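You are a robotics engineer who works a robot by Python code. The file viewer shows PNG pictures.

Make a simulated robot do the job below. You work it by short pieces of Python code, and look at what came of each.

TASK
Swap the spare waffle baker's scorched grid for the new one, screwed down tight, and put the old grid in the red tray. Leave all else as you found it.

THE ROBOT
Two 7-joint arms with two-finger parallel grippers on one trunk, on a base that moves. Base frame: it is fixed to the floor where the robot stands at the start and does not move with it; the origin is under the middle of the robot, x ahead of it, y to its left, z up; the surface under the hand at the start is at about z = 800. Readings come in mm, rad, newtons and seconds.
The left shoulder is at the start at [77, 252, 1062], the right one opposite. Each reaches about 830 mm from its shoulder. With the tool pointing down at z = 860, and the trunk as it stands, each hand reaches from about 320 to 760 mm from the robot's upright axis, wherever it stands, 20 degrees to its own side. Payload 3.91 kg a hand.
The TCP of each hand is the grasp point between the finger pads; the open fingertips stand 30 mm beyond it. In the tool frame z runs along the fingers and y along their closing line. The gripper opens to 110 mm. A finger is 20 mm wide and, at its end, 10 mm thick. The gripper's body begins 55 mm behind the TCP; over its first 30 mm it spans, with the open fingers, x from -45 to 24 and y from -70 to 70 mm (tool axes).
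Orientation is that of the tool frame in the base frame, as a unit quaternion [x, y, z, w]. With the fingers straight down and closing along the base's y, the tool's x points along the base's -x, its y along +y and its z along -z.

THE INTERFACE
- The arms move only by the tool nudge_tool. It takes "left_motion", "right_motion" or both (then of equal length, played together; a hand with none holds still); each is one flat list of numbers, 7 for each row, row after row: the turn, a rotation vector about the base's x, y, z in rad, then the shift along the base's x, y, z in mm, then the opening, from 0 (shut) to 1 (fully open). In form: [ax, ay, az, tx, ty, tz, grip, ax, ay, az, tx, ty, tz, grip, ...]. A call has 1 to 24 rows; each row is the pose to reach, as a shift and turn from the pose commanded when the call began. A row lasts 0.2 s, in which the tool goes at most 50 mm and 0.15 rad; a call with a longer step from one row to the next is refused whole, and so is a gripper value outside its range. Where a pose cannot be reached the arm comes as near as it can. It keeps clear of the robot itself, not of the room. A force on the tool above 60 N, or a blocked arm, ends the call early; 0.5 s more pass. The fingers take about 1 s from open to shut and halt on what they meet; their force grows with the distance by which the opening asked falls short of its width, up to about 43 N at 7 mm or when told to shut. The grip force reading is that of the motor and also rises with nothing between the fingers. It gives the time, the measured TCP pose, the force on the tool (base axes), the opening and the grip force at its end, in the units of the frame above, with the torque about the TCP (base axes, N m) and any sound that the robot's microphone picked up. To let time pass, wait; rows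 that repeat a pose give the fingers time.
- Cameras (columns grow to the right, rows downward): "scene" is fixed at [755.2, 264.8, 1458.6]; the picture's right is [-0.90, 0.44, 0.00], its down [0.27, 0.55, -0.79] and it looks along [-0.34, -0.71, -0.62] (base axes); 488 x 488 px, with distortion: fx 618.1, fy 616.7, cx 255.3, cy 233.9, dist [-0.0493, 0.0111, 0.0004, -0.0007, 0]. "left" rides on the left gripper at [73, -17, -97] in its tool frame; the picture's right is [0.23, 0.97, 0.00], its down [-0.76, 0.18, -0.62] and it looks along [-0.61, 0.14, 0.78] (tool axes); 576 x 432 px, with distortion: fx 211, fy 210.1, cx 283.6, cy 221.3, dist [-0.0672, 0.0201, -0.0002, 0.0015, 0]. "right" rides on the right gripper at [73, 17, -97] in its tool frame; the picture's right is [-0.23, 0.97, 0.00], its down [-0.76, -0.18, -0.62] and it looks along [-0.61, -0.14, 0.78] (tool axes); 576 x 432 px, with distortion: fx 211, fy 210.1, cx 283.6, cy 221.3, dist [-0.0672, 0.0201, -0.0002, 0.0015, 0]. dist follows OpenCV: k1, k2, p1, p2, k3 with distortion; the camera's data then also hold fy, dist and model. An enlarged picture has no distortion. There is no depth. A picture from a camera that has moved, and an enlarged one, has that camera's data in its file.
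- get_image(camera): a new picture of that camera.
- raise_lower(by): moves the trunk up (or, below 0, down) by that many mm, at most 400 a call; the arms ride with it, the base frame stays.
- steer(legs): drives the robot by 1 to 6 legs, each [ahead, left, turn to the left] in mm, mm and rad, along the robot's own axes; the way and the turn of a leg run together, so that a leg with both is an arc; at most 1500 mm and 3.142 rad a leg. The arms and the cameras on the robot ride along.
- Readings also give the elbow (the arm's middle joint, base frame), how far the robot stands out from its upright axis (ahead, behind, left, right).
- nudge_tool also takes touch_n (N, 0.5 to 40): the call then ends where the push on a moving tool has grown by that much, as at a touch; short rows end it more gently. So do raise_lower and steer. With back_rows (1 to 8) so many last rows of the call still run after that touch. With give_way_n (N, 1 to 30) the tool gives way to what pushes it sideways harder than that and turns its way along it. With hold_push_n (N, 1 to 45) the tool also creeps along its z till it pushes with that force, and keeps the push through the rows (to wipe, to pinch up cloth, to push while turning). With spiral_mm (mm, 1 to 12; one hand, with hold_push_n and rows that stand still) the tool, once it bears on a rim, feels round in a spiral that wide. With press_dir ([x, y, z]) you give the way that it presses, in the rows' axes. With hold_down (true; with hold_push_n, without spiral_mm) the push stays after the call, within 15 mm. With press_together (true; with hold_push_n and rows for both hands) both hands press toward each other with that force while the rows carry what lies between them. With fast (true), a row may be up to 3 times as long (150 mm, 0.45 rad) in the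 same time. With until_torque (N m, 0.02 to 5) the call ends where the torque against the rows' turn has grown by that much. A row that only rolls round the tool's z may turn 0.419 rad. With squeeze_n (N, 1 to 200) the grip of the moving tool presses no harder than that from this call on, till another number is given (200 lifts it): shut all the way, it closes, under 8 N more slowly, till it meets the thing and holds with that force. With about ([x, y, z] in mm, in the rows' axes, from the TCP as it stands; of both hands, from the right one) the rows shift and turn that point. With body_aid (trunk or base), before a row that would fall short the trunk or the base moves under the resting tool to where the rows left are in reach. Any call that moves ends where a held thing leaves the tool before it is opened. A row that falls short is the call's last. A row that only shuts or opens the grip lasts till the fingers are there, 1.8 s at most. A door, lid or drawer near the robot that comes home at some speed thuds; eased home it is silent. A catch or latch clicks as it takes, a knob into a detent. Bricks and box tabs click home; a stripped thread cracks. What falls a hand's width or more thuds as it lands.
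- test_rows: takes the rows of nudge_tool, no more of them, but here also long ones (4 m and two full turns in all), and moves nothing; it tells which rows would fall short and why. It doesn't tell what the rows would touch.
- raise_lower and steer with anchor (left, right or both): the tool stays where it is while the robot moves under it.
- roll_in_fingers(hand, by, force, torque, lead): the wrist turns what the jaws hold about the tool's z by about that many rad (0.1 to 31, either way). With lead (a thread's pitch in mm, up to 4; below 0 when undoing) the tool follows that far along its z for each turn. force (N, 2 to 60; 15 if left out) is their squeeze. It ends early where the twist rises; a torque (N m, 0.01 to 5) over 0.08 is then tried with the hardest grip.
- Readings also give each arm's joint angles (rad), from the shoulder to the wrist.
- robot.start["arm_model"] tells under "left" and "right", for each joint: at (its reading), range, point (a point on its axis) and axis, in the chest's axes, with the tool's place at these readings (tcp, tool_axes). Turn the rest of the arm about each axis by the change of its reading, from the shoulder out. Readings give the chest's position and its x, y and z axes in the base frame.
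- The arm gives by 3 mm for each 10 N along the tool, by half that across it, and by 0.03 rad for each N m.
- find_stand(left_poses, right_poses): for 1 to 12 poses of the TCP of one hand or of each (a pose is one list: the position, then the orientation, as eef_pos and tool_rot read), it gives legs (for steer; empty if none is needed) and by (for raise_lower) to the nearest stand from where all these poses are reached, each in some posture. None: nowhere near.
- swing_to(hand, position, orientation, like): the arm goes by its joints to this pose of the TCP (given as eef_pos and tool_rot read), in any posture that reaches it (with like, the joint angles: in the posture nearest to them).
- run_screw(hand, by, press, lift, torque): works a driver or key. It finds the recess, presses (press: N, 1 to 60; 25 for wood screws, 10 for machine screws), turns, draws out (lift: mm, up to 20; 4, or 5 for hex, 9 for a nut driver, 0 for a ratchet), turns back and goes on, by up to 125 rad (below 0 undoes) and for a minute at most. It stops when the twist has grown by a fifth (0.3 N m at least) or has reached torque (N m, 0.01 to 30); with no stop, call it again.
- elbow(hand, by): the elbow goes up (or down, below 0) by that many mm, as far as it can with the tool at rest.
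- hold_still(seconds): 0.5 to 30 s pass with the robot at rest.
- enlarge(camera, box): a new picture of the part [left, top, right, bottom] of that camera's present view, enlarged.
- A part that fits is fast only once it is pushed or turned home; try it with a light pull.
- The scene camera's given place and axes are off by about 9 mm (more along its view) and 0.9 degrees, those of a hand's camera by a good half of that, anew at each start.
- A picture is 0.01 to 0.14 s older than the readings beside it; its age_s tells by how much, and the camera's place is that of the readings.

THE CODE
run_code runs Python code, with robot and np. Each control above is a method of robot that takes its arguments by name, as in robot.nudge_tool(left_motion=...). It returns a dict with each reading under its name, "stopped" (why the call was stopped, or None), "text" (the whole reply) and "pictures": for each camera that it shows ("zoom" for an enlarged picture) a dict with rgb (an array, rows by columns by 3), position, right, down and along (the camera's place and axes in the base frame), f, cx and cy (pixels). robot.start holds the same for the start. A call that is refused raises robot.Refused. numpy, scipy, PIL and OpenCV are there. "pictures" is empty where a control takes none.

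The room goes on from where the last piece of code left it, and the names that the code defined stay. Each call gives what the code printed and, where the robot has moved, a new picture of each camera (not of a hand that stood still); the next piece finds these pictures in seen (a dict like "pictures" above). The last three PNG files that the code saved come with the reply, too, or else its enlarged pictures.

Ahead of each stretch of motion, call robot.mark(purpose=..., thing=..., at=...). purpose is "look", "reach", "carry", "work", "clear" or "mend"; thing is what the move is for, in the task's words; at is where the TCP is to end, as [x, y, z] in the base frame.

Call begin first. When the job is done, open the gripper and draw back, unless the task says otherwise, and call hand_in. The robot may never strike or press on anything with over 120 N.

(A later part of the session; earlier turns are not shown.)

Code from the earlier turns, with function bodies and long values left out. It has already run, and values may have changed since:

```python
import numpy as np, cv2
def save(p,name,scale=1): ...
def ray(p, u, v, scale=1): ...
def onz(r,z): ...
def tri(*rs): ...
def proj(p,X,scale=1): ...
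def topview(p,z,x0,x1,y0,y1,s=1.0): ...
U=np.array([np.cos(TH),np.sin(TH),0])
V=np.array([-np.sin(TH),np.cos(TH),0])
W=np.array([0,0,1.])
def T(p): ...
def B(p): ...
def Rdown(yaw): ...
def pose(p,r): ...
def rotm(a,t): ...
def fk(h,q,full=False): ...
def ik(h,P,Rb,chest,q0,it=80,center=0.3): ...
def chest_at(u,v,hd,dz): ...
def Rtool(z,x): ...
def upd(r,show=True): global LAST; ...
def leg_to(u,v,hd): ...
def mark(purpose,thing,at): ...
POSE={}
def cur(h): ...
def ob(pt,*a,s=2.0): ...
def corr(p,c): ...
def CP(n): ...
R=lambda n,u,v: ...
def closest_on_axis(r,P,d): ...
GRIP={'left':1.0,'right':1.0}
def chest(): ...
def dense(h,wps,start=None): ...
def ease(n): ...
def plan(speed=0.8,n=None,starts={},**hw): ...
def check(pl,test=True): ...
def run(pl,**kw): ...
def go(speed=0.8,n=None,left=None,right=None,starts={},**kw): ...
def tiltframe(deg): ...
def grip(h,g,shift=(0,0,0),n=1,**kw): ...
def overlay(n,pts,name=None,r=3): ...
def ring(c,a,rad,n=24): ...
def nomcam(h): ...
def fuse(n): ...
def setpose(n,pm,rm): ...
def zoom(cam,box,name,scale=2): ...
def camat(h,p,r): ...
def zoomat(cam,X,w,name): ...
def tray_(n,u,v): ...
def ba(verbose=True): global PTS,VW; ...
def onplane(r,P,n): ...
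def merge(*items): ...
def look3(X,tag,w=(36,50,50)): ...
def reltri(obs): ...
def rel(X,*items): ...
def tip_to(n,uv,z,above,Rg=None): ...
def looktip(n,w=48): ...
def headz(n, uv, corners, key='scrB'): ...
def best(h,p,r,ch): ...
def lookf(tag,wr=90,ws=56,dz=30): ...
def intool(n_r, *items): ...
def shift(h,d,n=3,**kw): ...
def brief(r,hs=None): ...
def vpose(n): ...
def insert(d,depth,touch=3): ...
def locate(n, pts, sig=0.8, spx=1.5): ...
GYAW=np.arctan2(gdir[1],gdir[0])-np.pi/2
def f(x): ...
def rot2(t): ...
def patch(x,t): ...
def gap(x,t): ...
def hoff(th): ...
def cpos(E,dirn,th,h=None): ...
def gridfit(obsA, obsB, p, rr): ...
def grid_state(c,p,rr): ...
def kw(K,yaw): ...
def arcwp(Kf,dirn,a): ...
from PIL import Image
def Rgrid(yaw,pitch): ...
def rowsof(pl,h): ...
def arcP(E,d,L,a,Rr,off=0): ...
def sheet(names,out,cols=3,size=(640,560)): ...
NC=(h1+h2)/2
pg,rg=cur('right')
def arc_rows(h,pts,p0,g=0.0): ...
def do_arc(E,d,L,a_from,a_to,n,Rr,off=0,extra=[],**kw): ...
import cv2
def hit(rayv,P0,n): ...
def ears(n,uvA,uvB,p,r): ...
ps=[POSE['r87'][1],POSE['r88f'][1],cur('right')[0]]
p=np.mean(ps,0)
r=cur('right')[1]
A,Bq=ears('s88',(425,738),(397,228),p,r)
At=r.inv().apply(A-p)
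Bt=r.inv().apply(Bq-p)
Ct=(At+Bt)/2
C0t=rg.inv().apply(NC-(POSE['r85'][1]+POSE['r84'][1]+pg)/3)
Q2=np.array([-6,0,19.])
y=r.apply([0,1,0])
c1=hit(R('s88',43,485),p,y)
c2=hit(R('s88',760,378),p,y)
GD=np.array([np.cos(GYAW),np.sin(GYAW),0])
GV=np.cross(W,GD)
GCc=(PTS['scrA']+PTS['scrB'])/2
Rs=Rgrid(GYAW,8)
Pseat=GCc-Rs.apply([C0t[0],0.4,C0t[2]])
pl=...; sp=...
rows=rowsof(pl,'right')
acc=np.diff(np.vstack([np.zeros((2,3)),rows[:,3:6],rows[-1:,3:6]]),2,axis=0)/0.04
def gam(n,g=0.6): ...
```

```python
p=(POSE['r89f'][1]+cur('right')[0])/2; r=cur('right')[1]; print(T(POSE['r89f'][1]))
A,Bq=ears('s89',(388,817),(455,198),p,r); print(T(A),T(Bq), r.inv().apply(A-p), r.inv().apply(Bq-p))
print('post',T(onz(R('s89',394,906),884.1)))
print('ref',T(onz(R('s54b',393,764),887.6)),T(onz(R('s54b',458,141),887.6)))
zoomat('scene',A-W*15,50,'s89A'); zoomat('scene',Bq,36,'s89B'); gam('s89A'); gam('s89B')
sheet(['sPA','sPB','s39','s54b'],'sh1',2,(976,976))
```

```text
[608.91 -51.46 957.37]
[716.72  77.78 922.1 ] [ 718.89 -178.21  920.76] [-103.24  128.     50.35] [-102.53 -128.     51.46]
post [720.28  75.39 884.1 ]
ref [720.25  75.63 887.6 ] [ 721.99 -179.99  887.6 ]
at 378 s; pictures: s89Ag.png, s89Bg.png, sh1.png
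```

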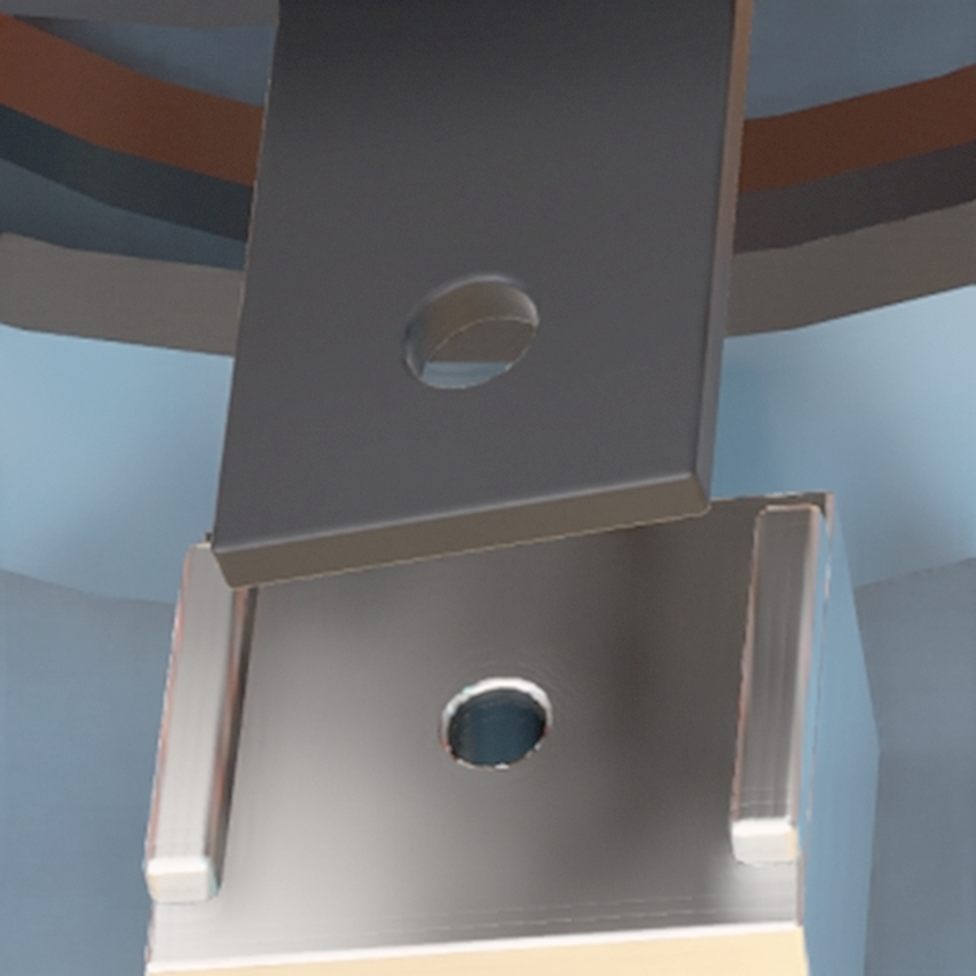

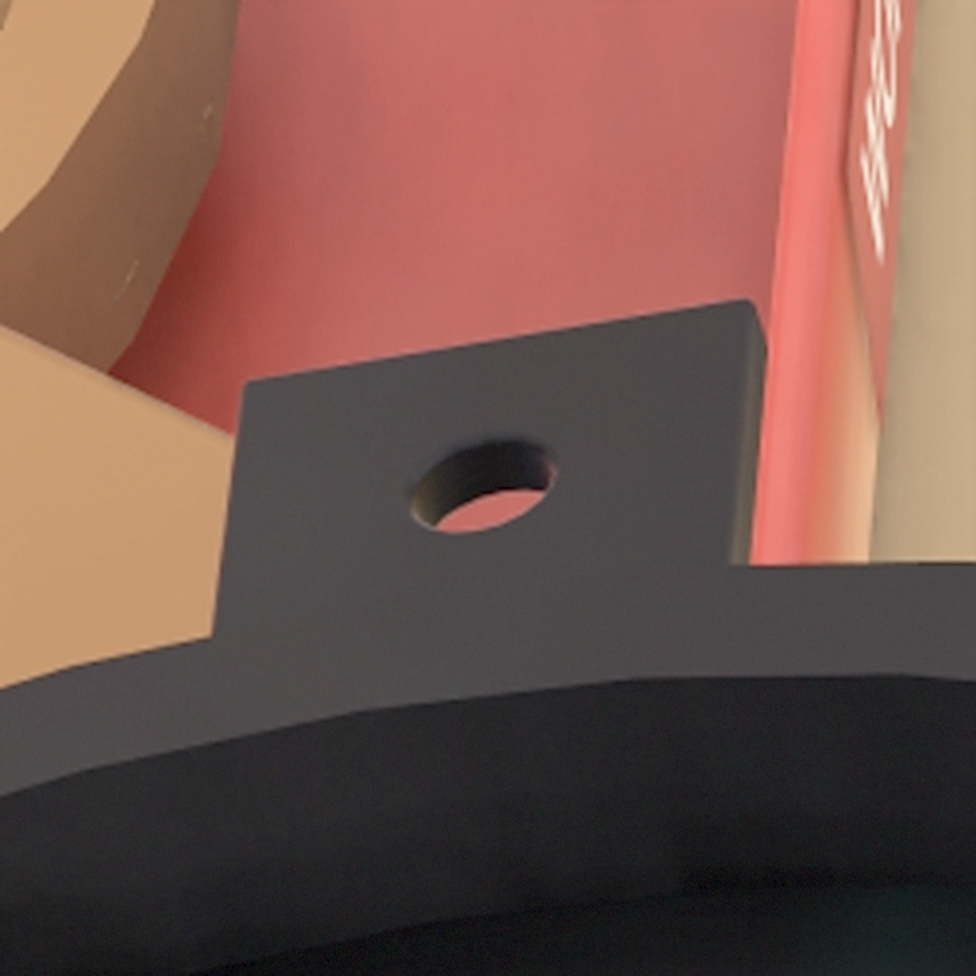

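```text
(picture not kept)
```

```python
d=U*1.8-V*2.1
fr=[(0.4,4),(0.8,11),(1,18),(1,24),(1,30),(1,34)]
rows=[float(x) for f,z in fr for x in [0,0,-0.002*f,*(d*f-W*z),0.0]]
r_=upd(robot.nudge_tool(right_motion=rows,touch_n=10),False); brief(r_)
def lookAB(tag):
    zoom('scene',[110,370,146,406],'s'+tag+'A'); zoomat('scene',PTS['scrB'],30,'s'+tag+'B'); gam('s'+tag+'A'); gam('s'+tag+'B')
lookf('90f',110,70,25)
lookAB('90')
```

```text
t 379.8 stopped: None
right T [611.61 -54.39 927.  ] z [0.17, 0.002, -0.985] x [-0.985, -0.002, -0.17] F [-0.52  0.23 -0.7 ] M [ 0.01 -0.48 -0.01] w 43.7 gf 43.3 q [ 1.46  1.64 -0.73  2.43  1.59 -1.54  0.91]
at 380 s; pictures: scene, right, s90B.png, s90Ag.png, s90Bg.png
```

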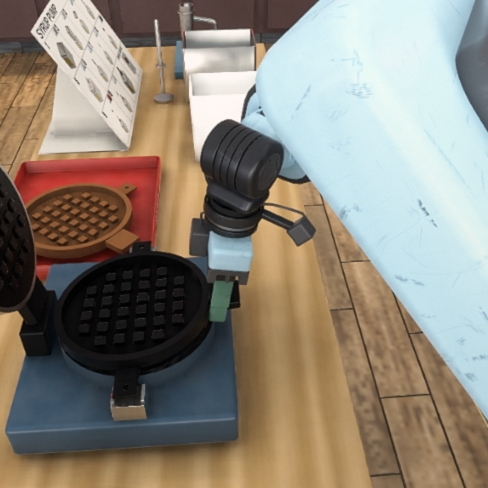

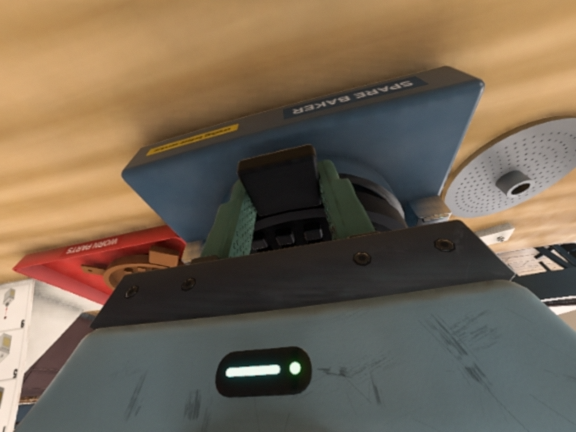

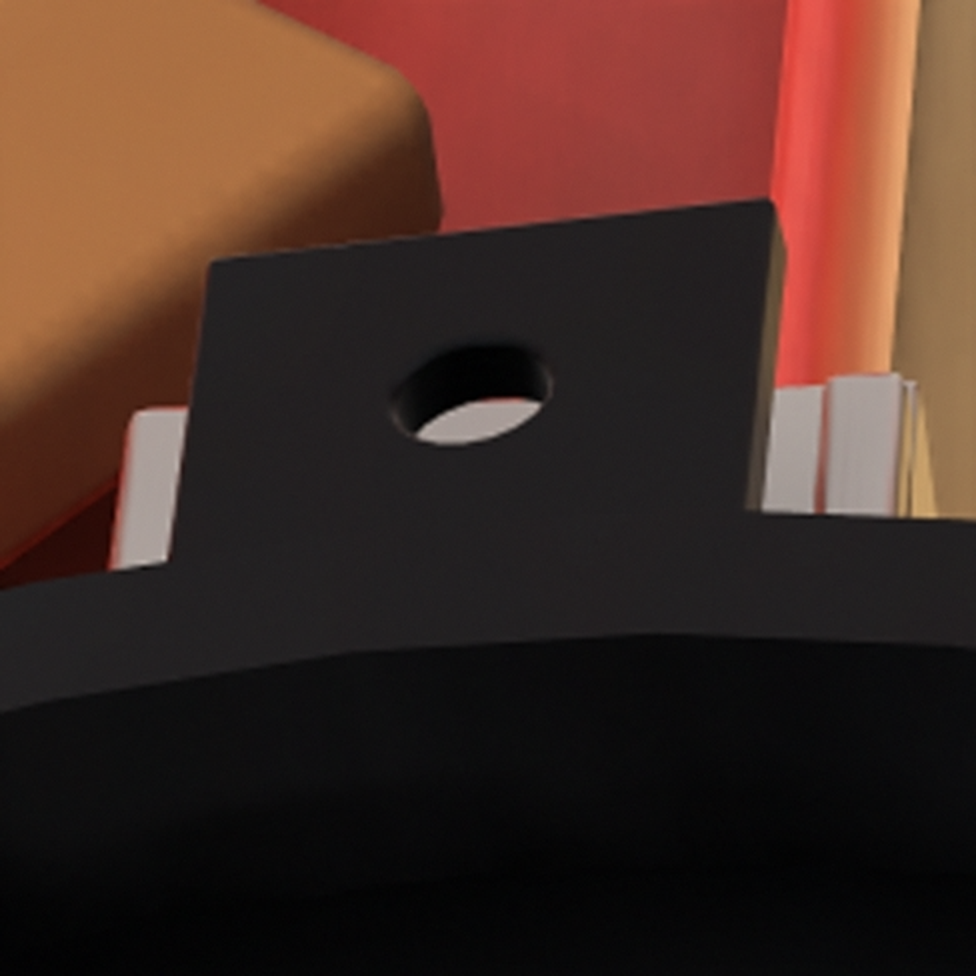

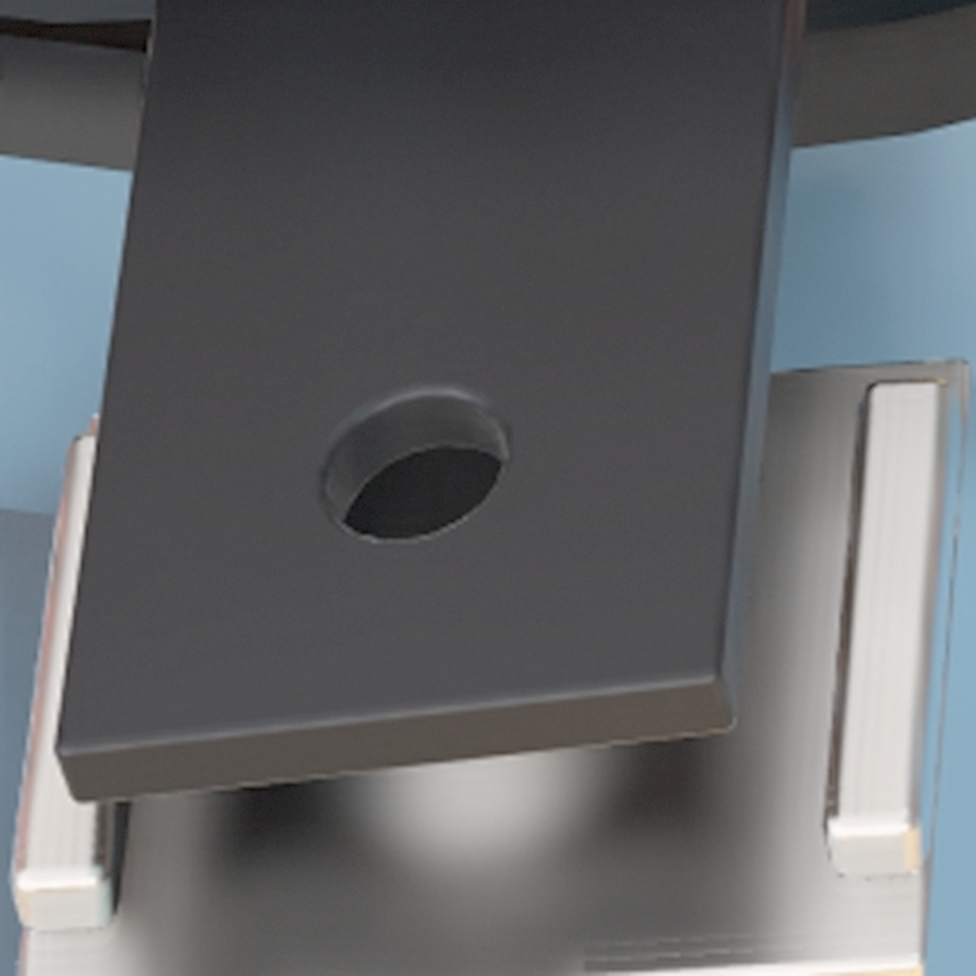

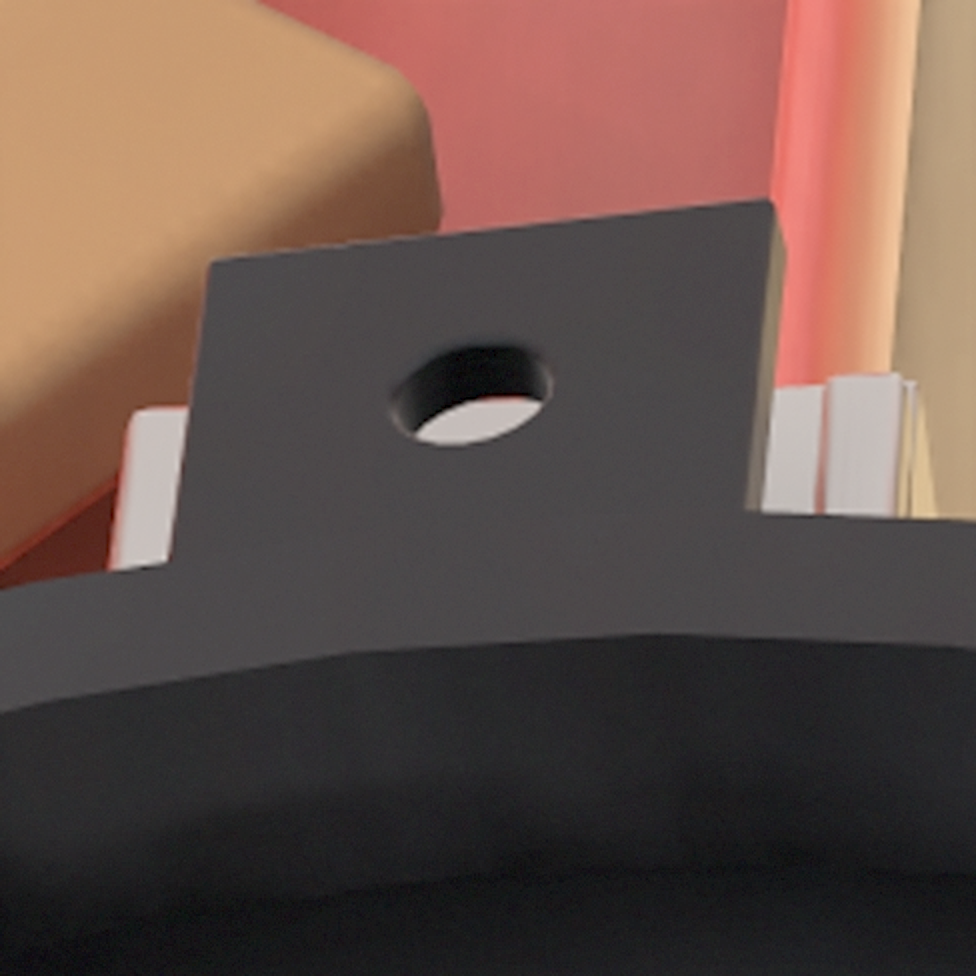

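```python
pA=onz(R('sPA',501,614),884.1); pB=onz(R('sPB',(1473-966)*976/966,596*976/966),884.1)
print('posts',T(pA),T(pB))
p=(POSE['r90f'][1]+cur('right')[0])/2; r=cur('right')[1]; print(T(POSE['r90f'][1]))
A,_=ears('s90A',(415,463),(415,463),p,r); _,Bq=ears('s90B',(471,393),(471,393),p,r)
print(T(A),T(Bq))
for z in (896,897,898): print(z,T(onz(R('s90A',415,463),z)),T(onz(R('s90B',471,393),z)))
y=r.apply([0,1,0])
c1=hit(R('s90A',57,752),p+y*141,y);c2=hit(R('s90A',718,678),p+y*141,y);print(T(c1),T(c2),np.degrees(np.arctan2((c2-c1)[2],np.linalg.norm((c2-c1)[:2]))))
c1=hit(R('s90B',211,263),p-y*141,y);c2=hit(R('s90B',772,199),p-y*141,y);print(T(c1),T(c2),np.degrees(np.arctan2((c2-c1)[2],np.linalg.norm((c2-c1)[:2]))))
```

```text
posts [719.95  75.95 884.1 ] [ 721.5  -179.83  884.1 ]
[611.66 -54.22 926.27]
[722.12  73.97 896.33] [ 722.36 -182.03  895.45]
896 [722.19  73.71 896.  ] [ 722.25 -181.34  896.  ]
897 [721.98  74.51 897.  ] [ 722.04 -180.08  897.  ]
898 [721.78  75.32 898.  ] [ 721.84 -178.82  898.  ]
[735.84  87.   895.18] [708.24  86.94 897.35] 4.503090349196784
[ 736.1  -195.    894.04] [ 708.58 -195.06  896.36] 4.82228972855422
at 380 s; pictures: none, as the robot has not moved
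```

```python
d=-U*2.0+V*0.8
fr=[(0.6,2.5),(1,5.5),(1,8.5)]
rows=[float(x) for f,z in fr for x in [0,0,0.0055*f,*(d*f-W*z),0.0]]
r_=upd(robot.nudge_tool(right_motion=rows,touch_n=8),False); brief(r_)
lookAB('91')
```

```text
t 380.9 stopped: None
right T [608.64 -54.48 917.7 ] z [0.166, 0.003, -0.986] x [-0.986, -0.004, -0.166] F [ 1.91 -0.76 -1.3 ] M [-0.01 -0.5  -0.07] w 43.7 gf 43.2 q [ 1.44  1.65 -0.75  2.44  1.57 -1.51  0.91]
at 381 s; pictures: scene, right, s91B.png, s91Ag.png, s91Bg.png
```

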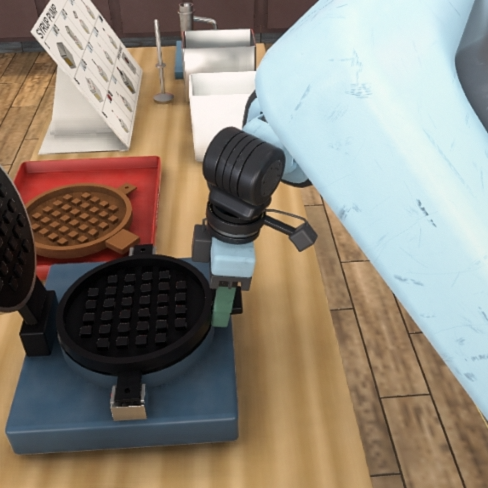

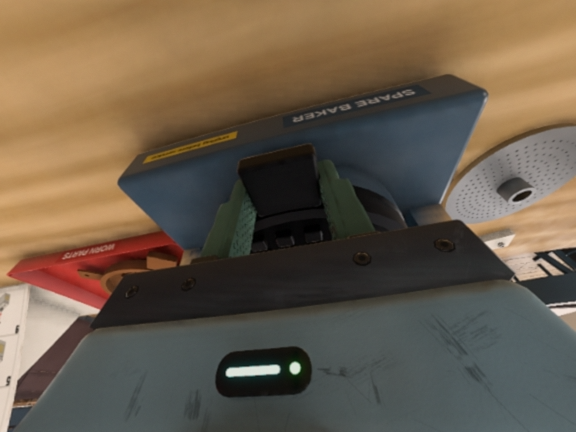

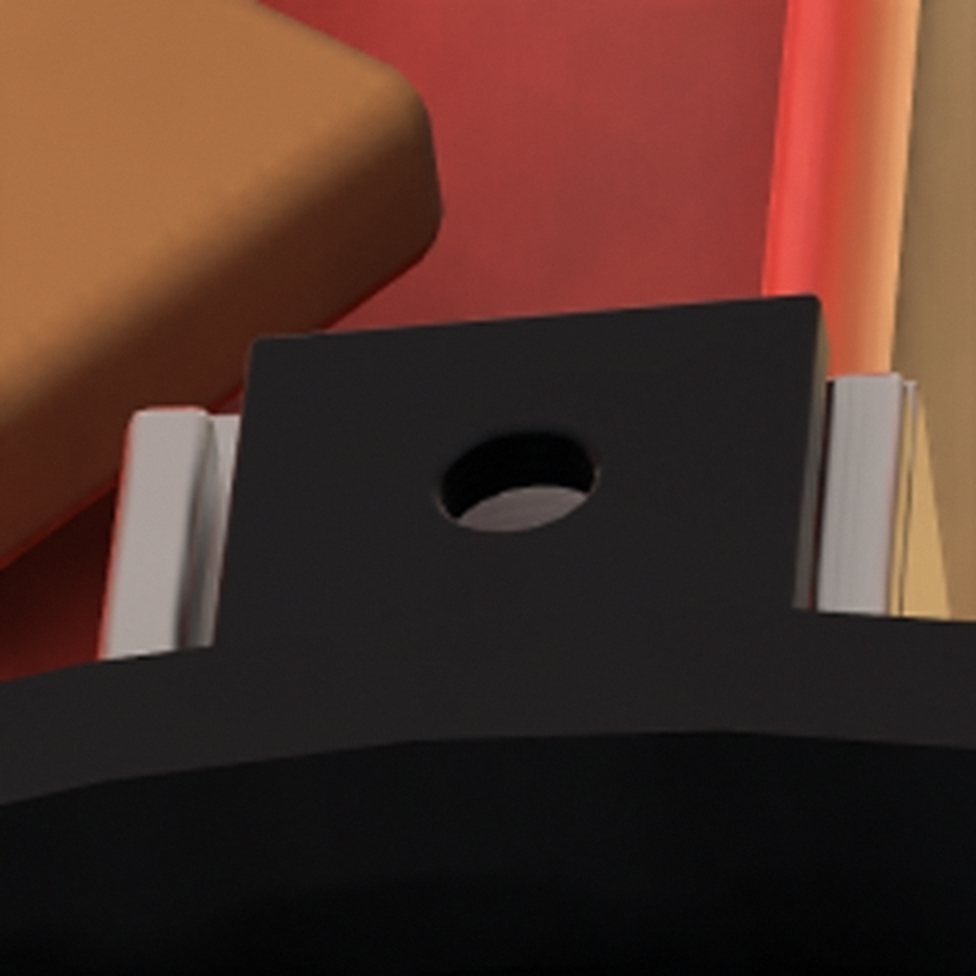

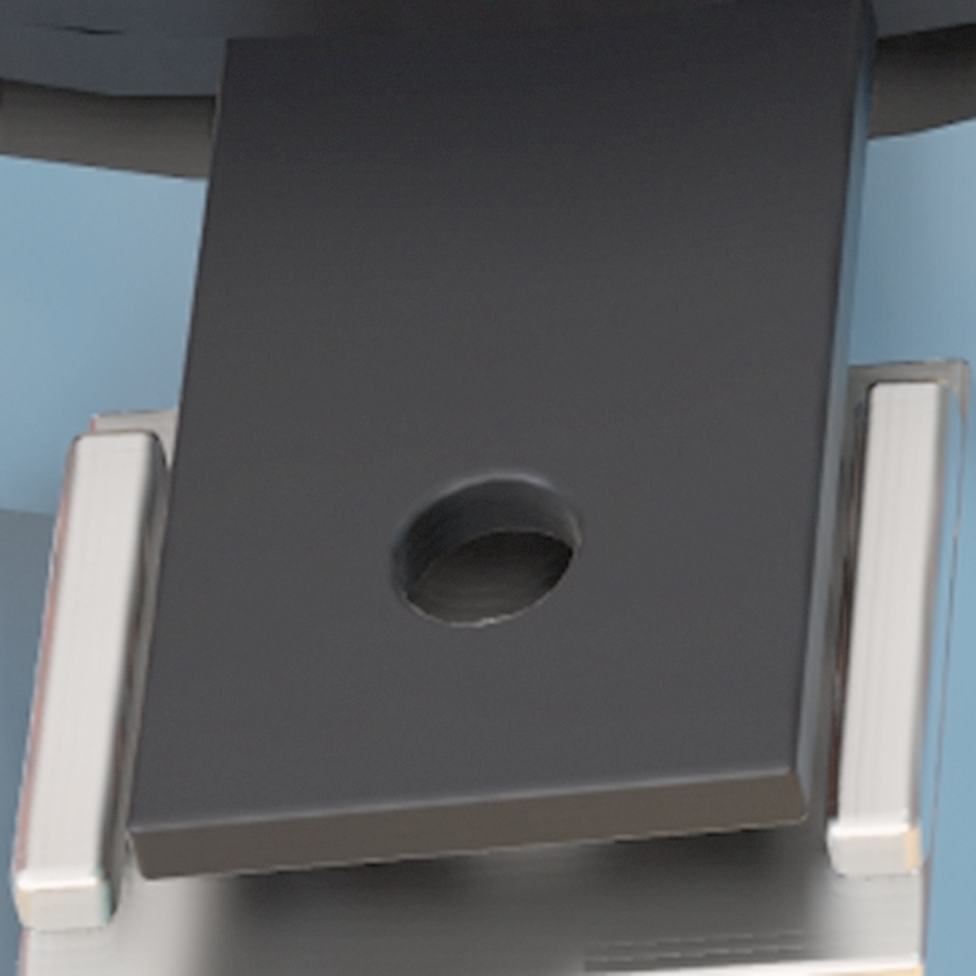

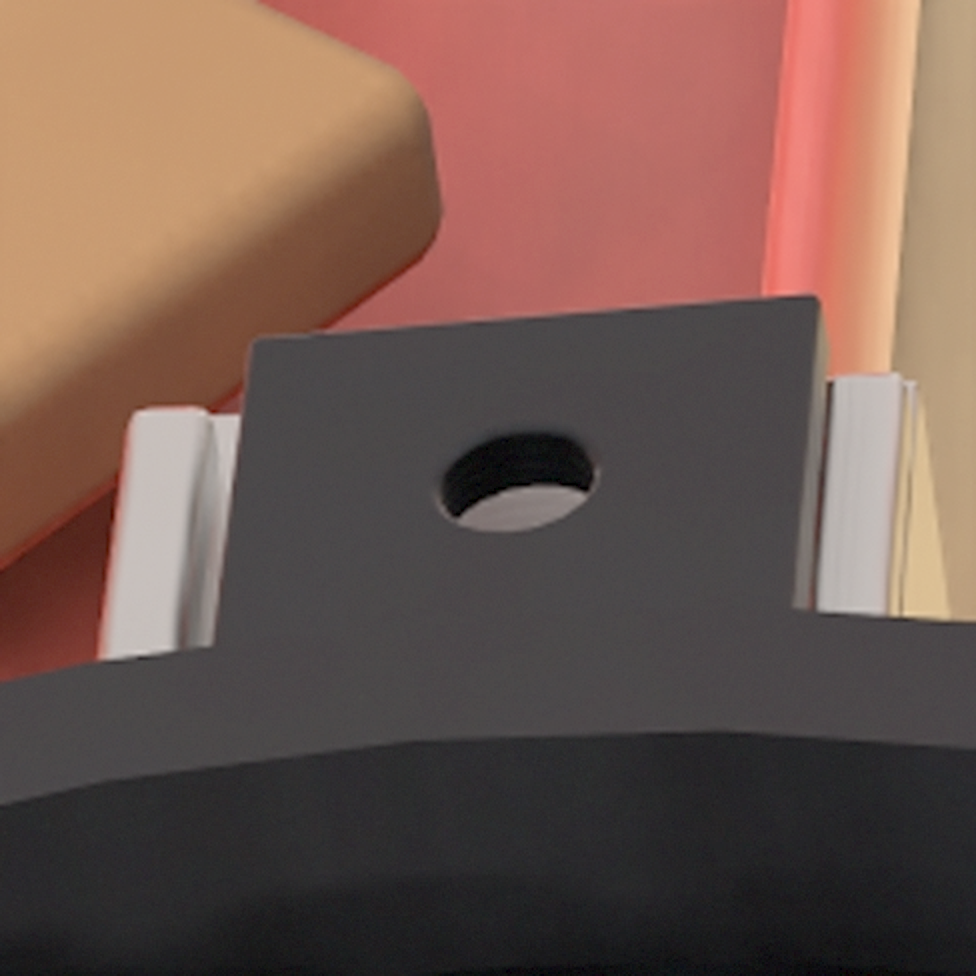

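```python
for z in (891.5,892,892.5): print(z,T(onz(R('s91A',486,549),z))-T(pA),T(onz(R('s91B',519,480),z))-T(pB))
```

```text
891.5 [-0.27 -1.09  7.4 ] [-1.14 -0.24  7.4 ]
892 [-0.37 -0.69  7.9 ] [-1.24  0.39  7.9 ]
892.5 [-0.47 -0.29  8.4 ] [-1.34  1.01  8.4 ]
at 381 s; pictures: none, as the robot has not moved
```

```python
d=U*0.9+V*0.0
fr=[(0.8,1.5),(1,4.5),(1,7.5),(1,9.5),(1,10.5)]
rows=[float(x) for f,z in fr for x in [0,0,0.002*f,*(d*f-W*z),0.0]]
r_=upd(robot.nudge_tool(right_motion=rows,touch_n=6),False); brief(r_)
def lookAB(tag):
    zoom('scene',[113,376,143,406],'s'+tag+'A'); zoomat('scene',PTS['scrB'],30,'s'+tag+'B'); gam('s'+tag+'A'); gam('s'+tag+'B')
lookAB('92'); zoom('scene',[40,220,260,440],'s92')
```

```text
t 382.2 stopped: stopped in row 4 (right hand): the force on the tool changed by as much as was asked; the commanded pose now lies on the row's line, as far along as the tool got
right T [608.93 -52.75 912.7 ] z [0.162, 0.003, -0.987] x [-0.987, -0.006, -0.162] F [ 0.85 -0.53 -3.8 ] M [ 0.07  0.12 -0.01] w 43.7 gf 43.4 q [ 1.43  1.65 -0.76  2.44  1.56 -1.5   0.91]
  > stopped in row 4 (right hand): the force on the tool changed by as much as was asked; the commanded pose now lies on the row's line, as far along as the tool got
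at 382 s; pictures: scene, right, s92Ag.png, s92Bg.png, s92.png
```

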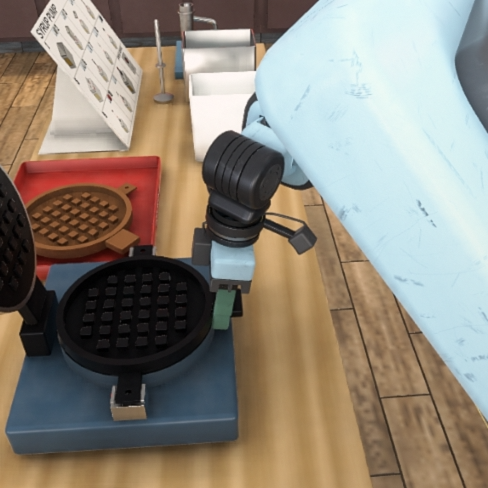

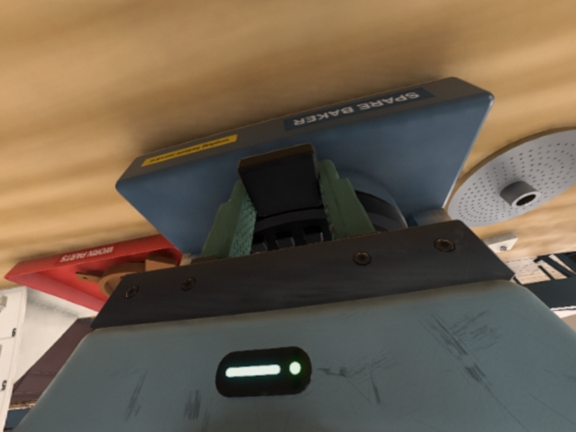

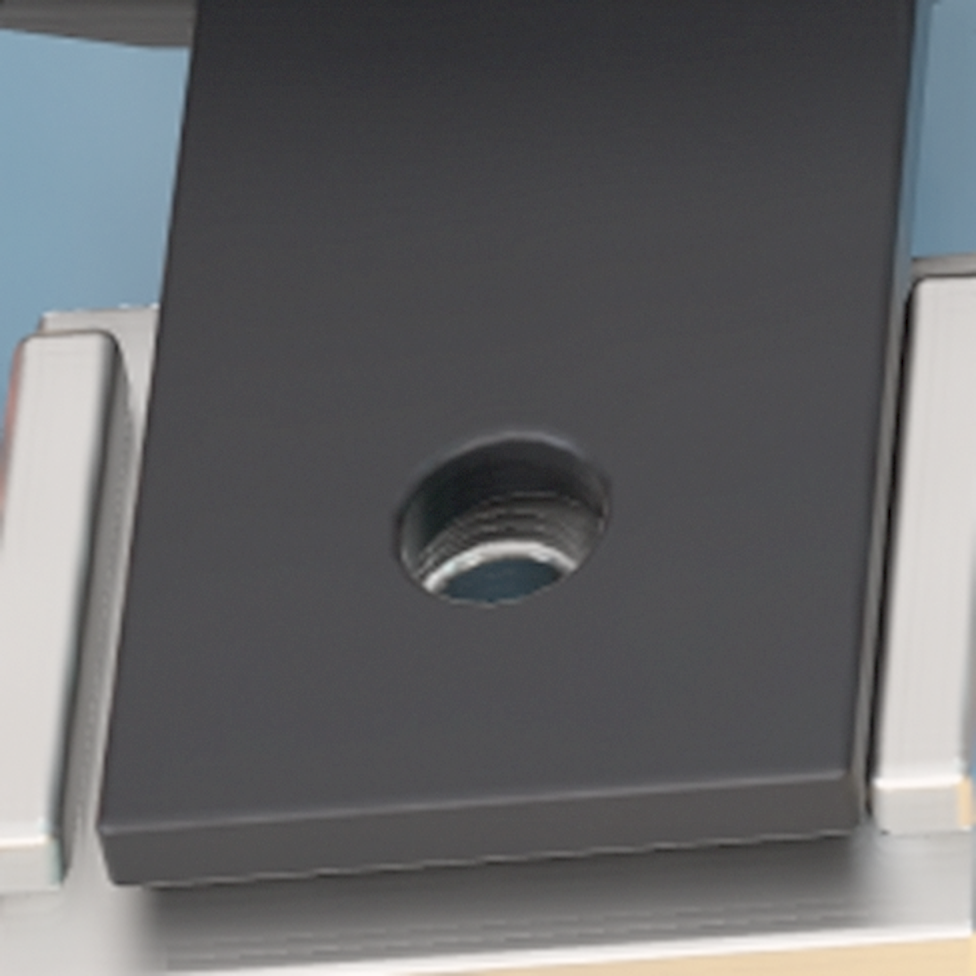

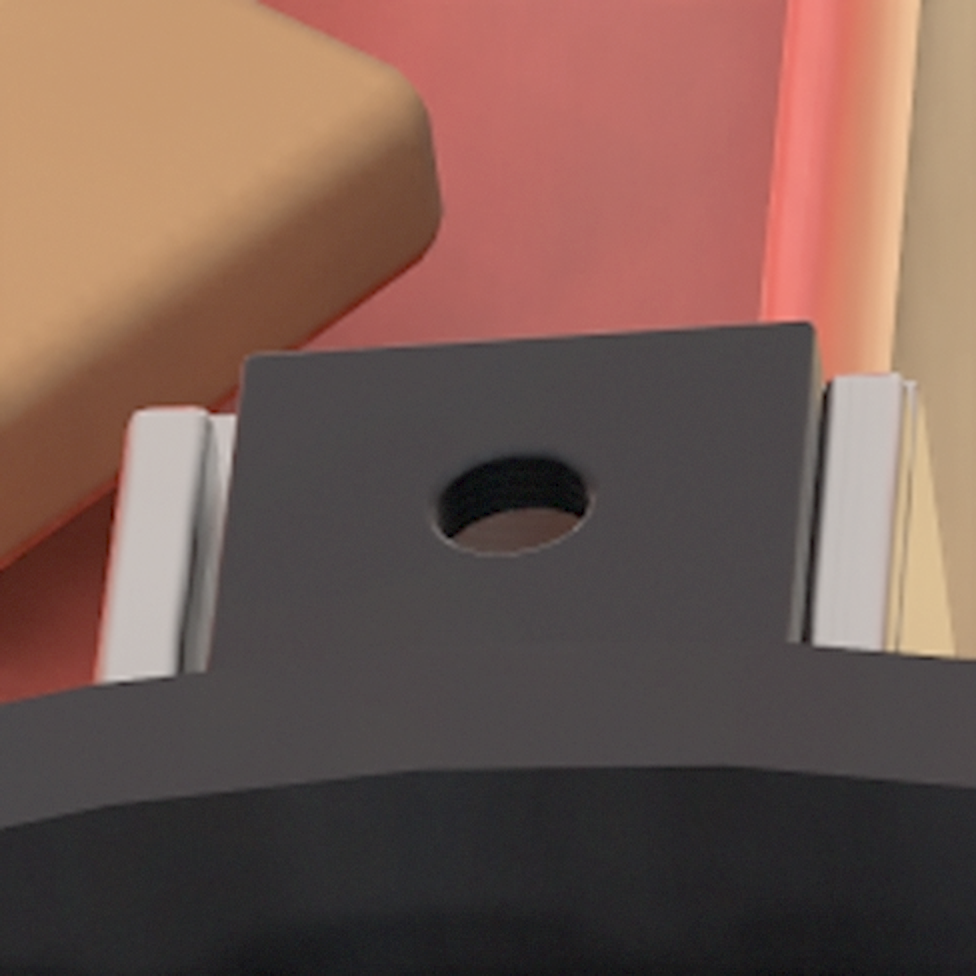

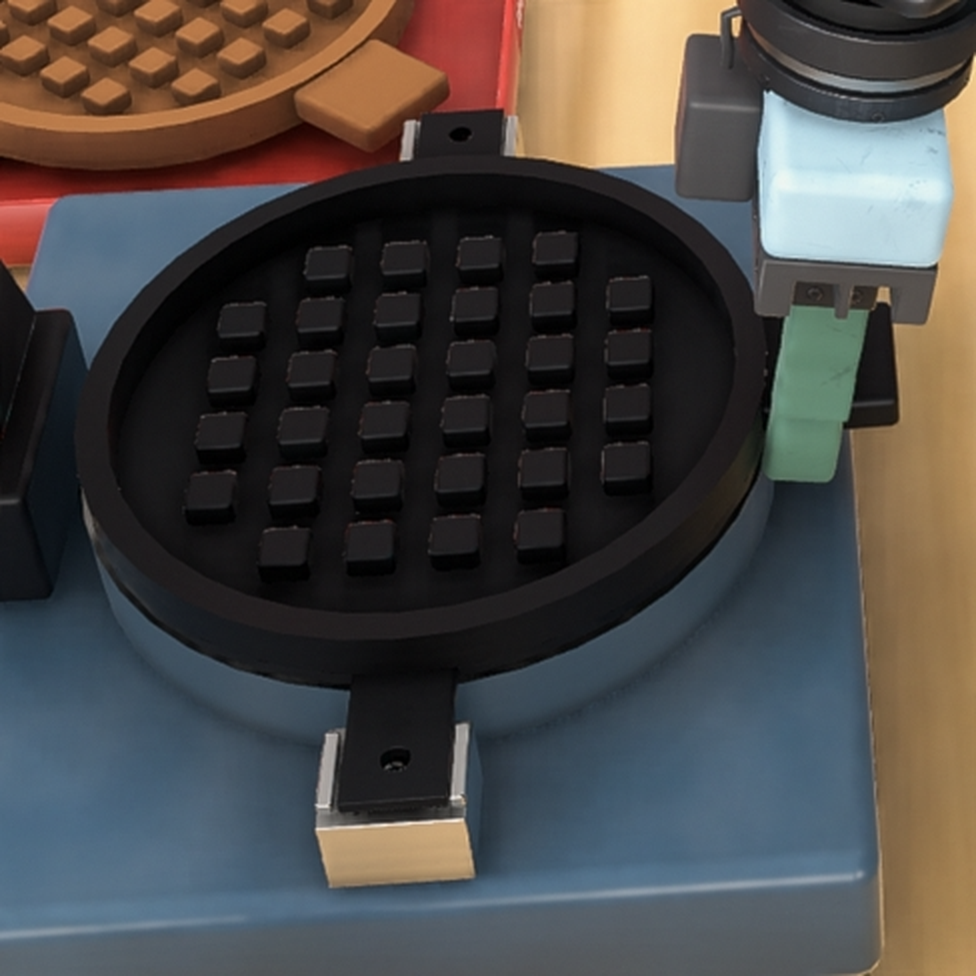

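```python
for z in (889,889.5,890): print(z,T(onz(R('s92A',502,516),z))-T(pA),T(onz(R('s92B',514,504),z))-T(pB))
d=U*0.9
fr=[(0.9,0.8),(1,2.2),(1,3.4)]
rows=[float(x) for f,z in fr for x in [0,0,0.0005*f,*(d*f-W*z),0.0]]
r_=upd(robot.nudge_tool(right_motion=rows),False); brief(r_)
lookAB('93')
```

```text
889 [-0.6  -0.69  4.9 ] [-0.53 -1.52  4.9 ]
889.5 [-0.7  -0.29  5.4 ] [-0.63 -0.89  5.4 ]
890 [-0.8   0.11  5.9 ] [-0.73 -0.27  5.9 ]
t 383.0 stopped: None
right T [610.72 -54.31 913.4 ] z [0.16, 0.002, -0.987] x [-0.987, -0.006, -0.16] F [ 1.03 -0.99  2.  ] M [ 0.03 -0.46  0.  ] w 43.7 gf 43.0 q [ 1.43  1.64 -0.76  2.43  1.56 -1.51  0.91]
at 383 s; pictures: scene, s93B.png, s93Ag.png, s93Bg.png
```

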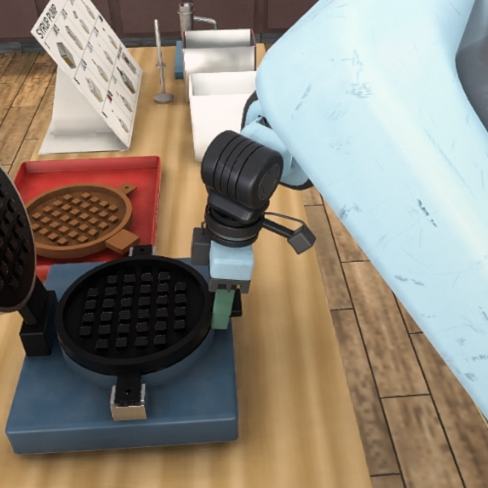

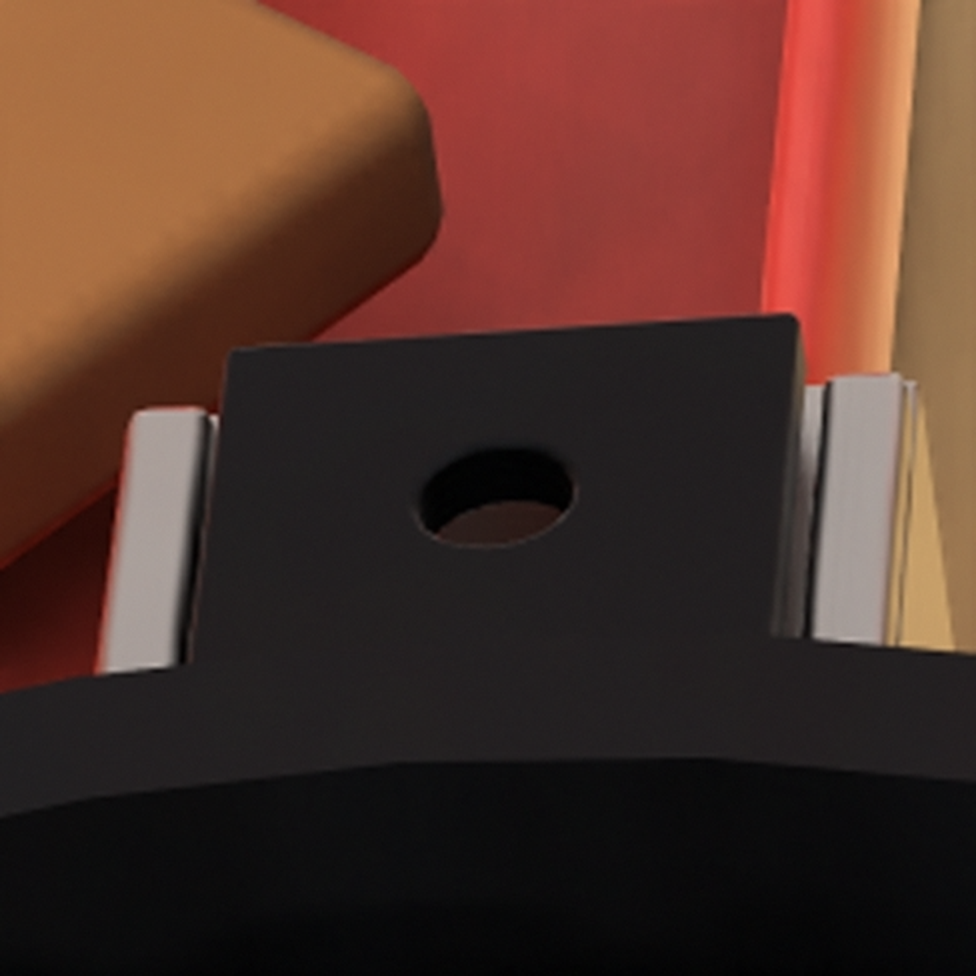

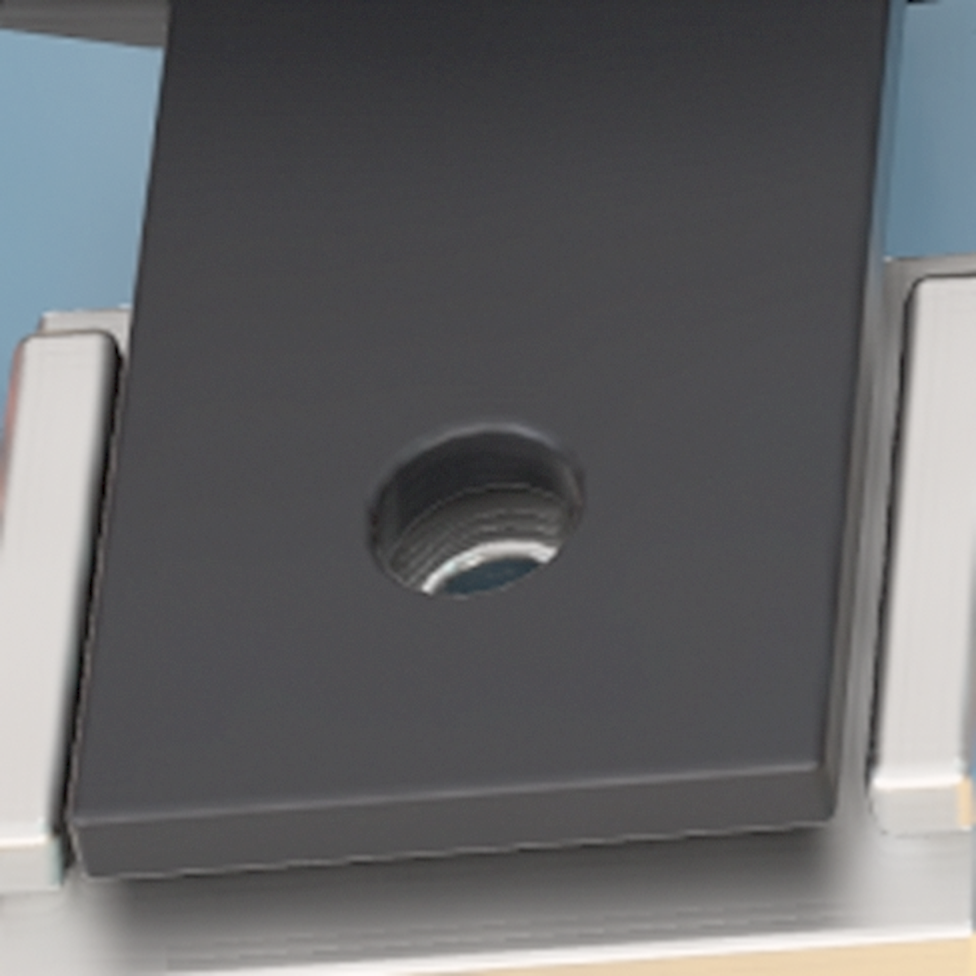

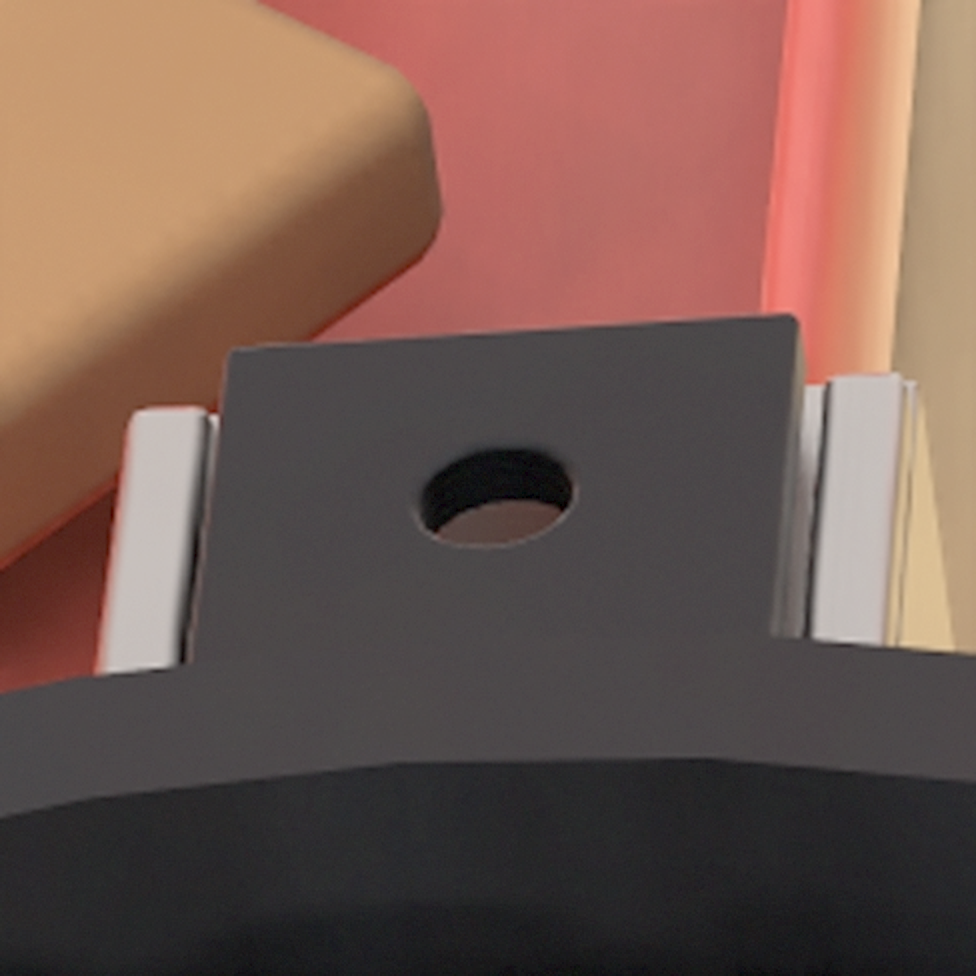

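```python
def edge_line(n,x0,x1,yfun,half=14,sign=1):
    a=np.asarray(Image.open(n+'.png').convert('L'),float); a=cv2.GaussianBlur(a,(0,0),1.5)
    xs=np.arange(x0,x1,4); ys=[]
    for x in xs:
        y0=int(yfun(x)); col=a[y0-half:y0+half+1,x-2:x+3].mean(1); g=sign*np.gradient(col); k=np.argmax(g[1:-1])+1
        dd=(g[k-1]-g[k+1])/(2*(g[k-1]-2*g[k]+g[k+1])+1e-9); ys.append(y0-half+k+dd)
    c=np.polyfit(xs,ys,1); res=np.polyval(c,xs)-ys; m=np.abs(res)<2*res.std()+0.1; c=np.polyfit(xs[m],np.array(ys)[m],1)
    return c,res.std()
c,s=edge_line('s93B',250,740,lambda x:350-(x-230)*36/565,sign=-1); print(c,s)
y=GV
c1=hit(R('s93B',250,np.polyval(c,250)),GCc-y*141.5,y);c2=hit(R('s93B',740,np.polyval(c,740)),GCc-y*141.5,y)
t=np.arctan2((c2-c1)[2],np.linalg.norm((c2-c1)[:2])); print(T(c1),T(c2),np.degrees(t))
c,s=edge_line('sPB',230,720,lambda x:415-(x-210)*30/610,sign=1); print(c,s)
c1=hit(R('sPB',250,np.polyval(c,250)),GCc-y*144,y);c2=hit(R('sPB',740,np.polyval(c,740)),GCc-y*144,y)
t0=np.arctan2((c2-c1)[2],np.linalg.norm((c2-c1)[:2])); print(T(c1),T(c2),np.degrees(t0))
print('rise at ears',100*(t-t0))
print('old seated A',T(onz(R('s39',487,546),887.6))-T(pA))
for z in (889.5,890,890.5): print(z,T(onz(R('s93A',476,508),z))-T(pA),T(onz(R('s93B',496,496),z))-T(pB))
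```

```text
[ -0.07 364.79] 0.7343639045498926
[ 734.59 -193.44  889.84] [ 710.69 -193.6   890.31] 1.1364675521832472
[ -0.05 426.04] 0.6517104603952101
[ 735.53 -195.94  883.79] [ 711.53 -196.09  883.8 ] 0.02022755835775286
rise at ears 1.948206313469605
old seated A [ 0.12 -0.44  3.5 ]
889.5 [ 0.32 -0.74  5.4 ] [ 0.29 -1.58  5.4 ]
890 [ 0.22 -0.34  5.9 ] [ 0.19 -0.95  5.9 ]
890.5 [0.11 0.06 6.4 ] [ 0.09 -0.33  6.4 ]
at 383 s; pictures: none, as the robot has not moved
```

```python
p,r=cur('right')
mark('clear','new grid',p+W*45)
d=V*0.6+W*0.6-U*0.1
rows=[0,0,0,*map(float,d),0.0]*2+[0,0,0,*map(float,d),0.55]
r_=upd(robot.nudge_tool(right_motion=rows),False); GRIP['right']=0.55; brief(r_)
print([l for l in r_['text'].split('\n') if 'sound' in l or 'heard' in l])
lookAB('94'); zoom('scene',[40,220,260,440],'s94')
```

```text
t 383.9 stopped: None
right T [609.66 -52.68 909.8 ] z [0.143, 0.006, -0.99] x [-0.99, -0.014, -0.143] F [-0.43 -0.28  0.4 ] M [0.01 0.01 0.  ] w 60.7 gf 0.0 q [ 1.42  1.63 -0.76  2.43  1.57 -1.52  0.9 ]
[]
at 384 s; pictures: scene, right, s94Ag.png, s94Bg.png, s94.png
```

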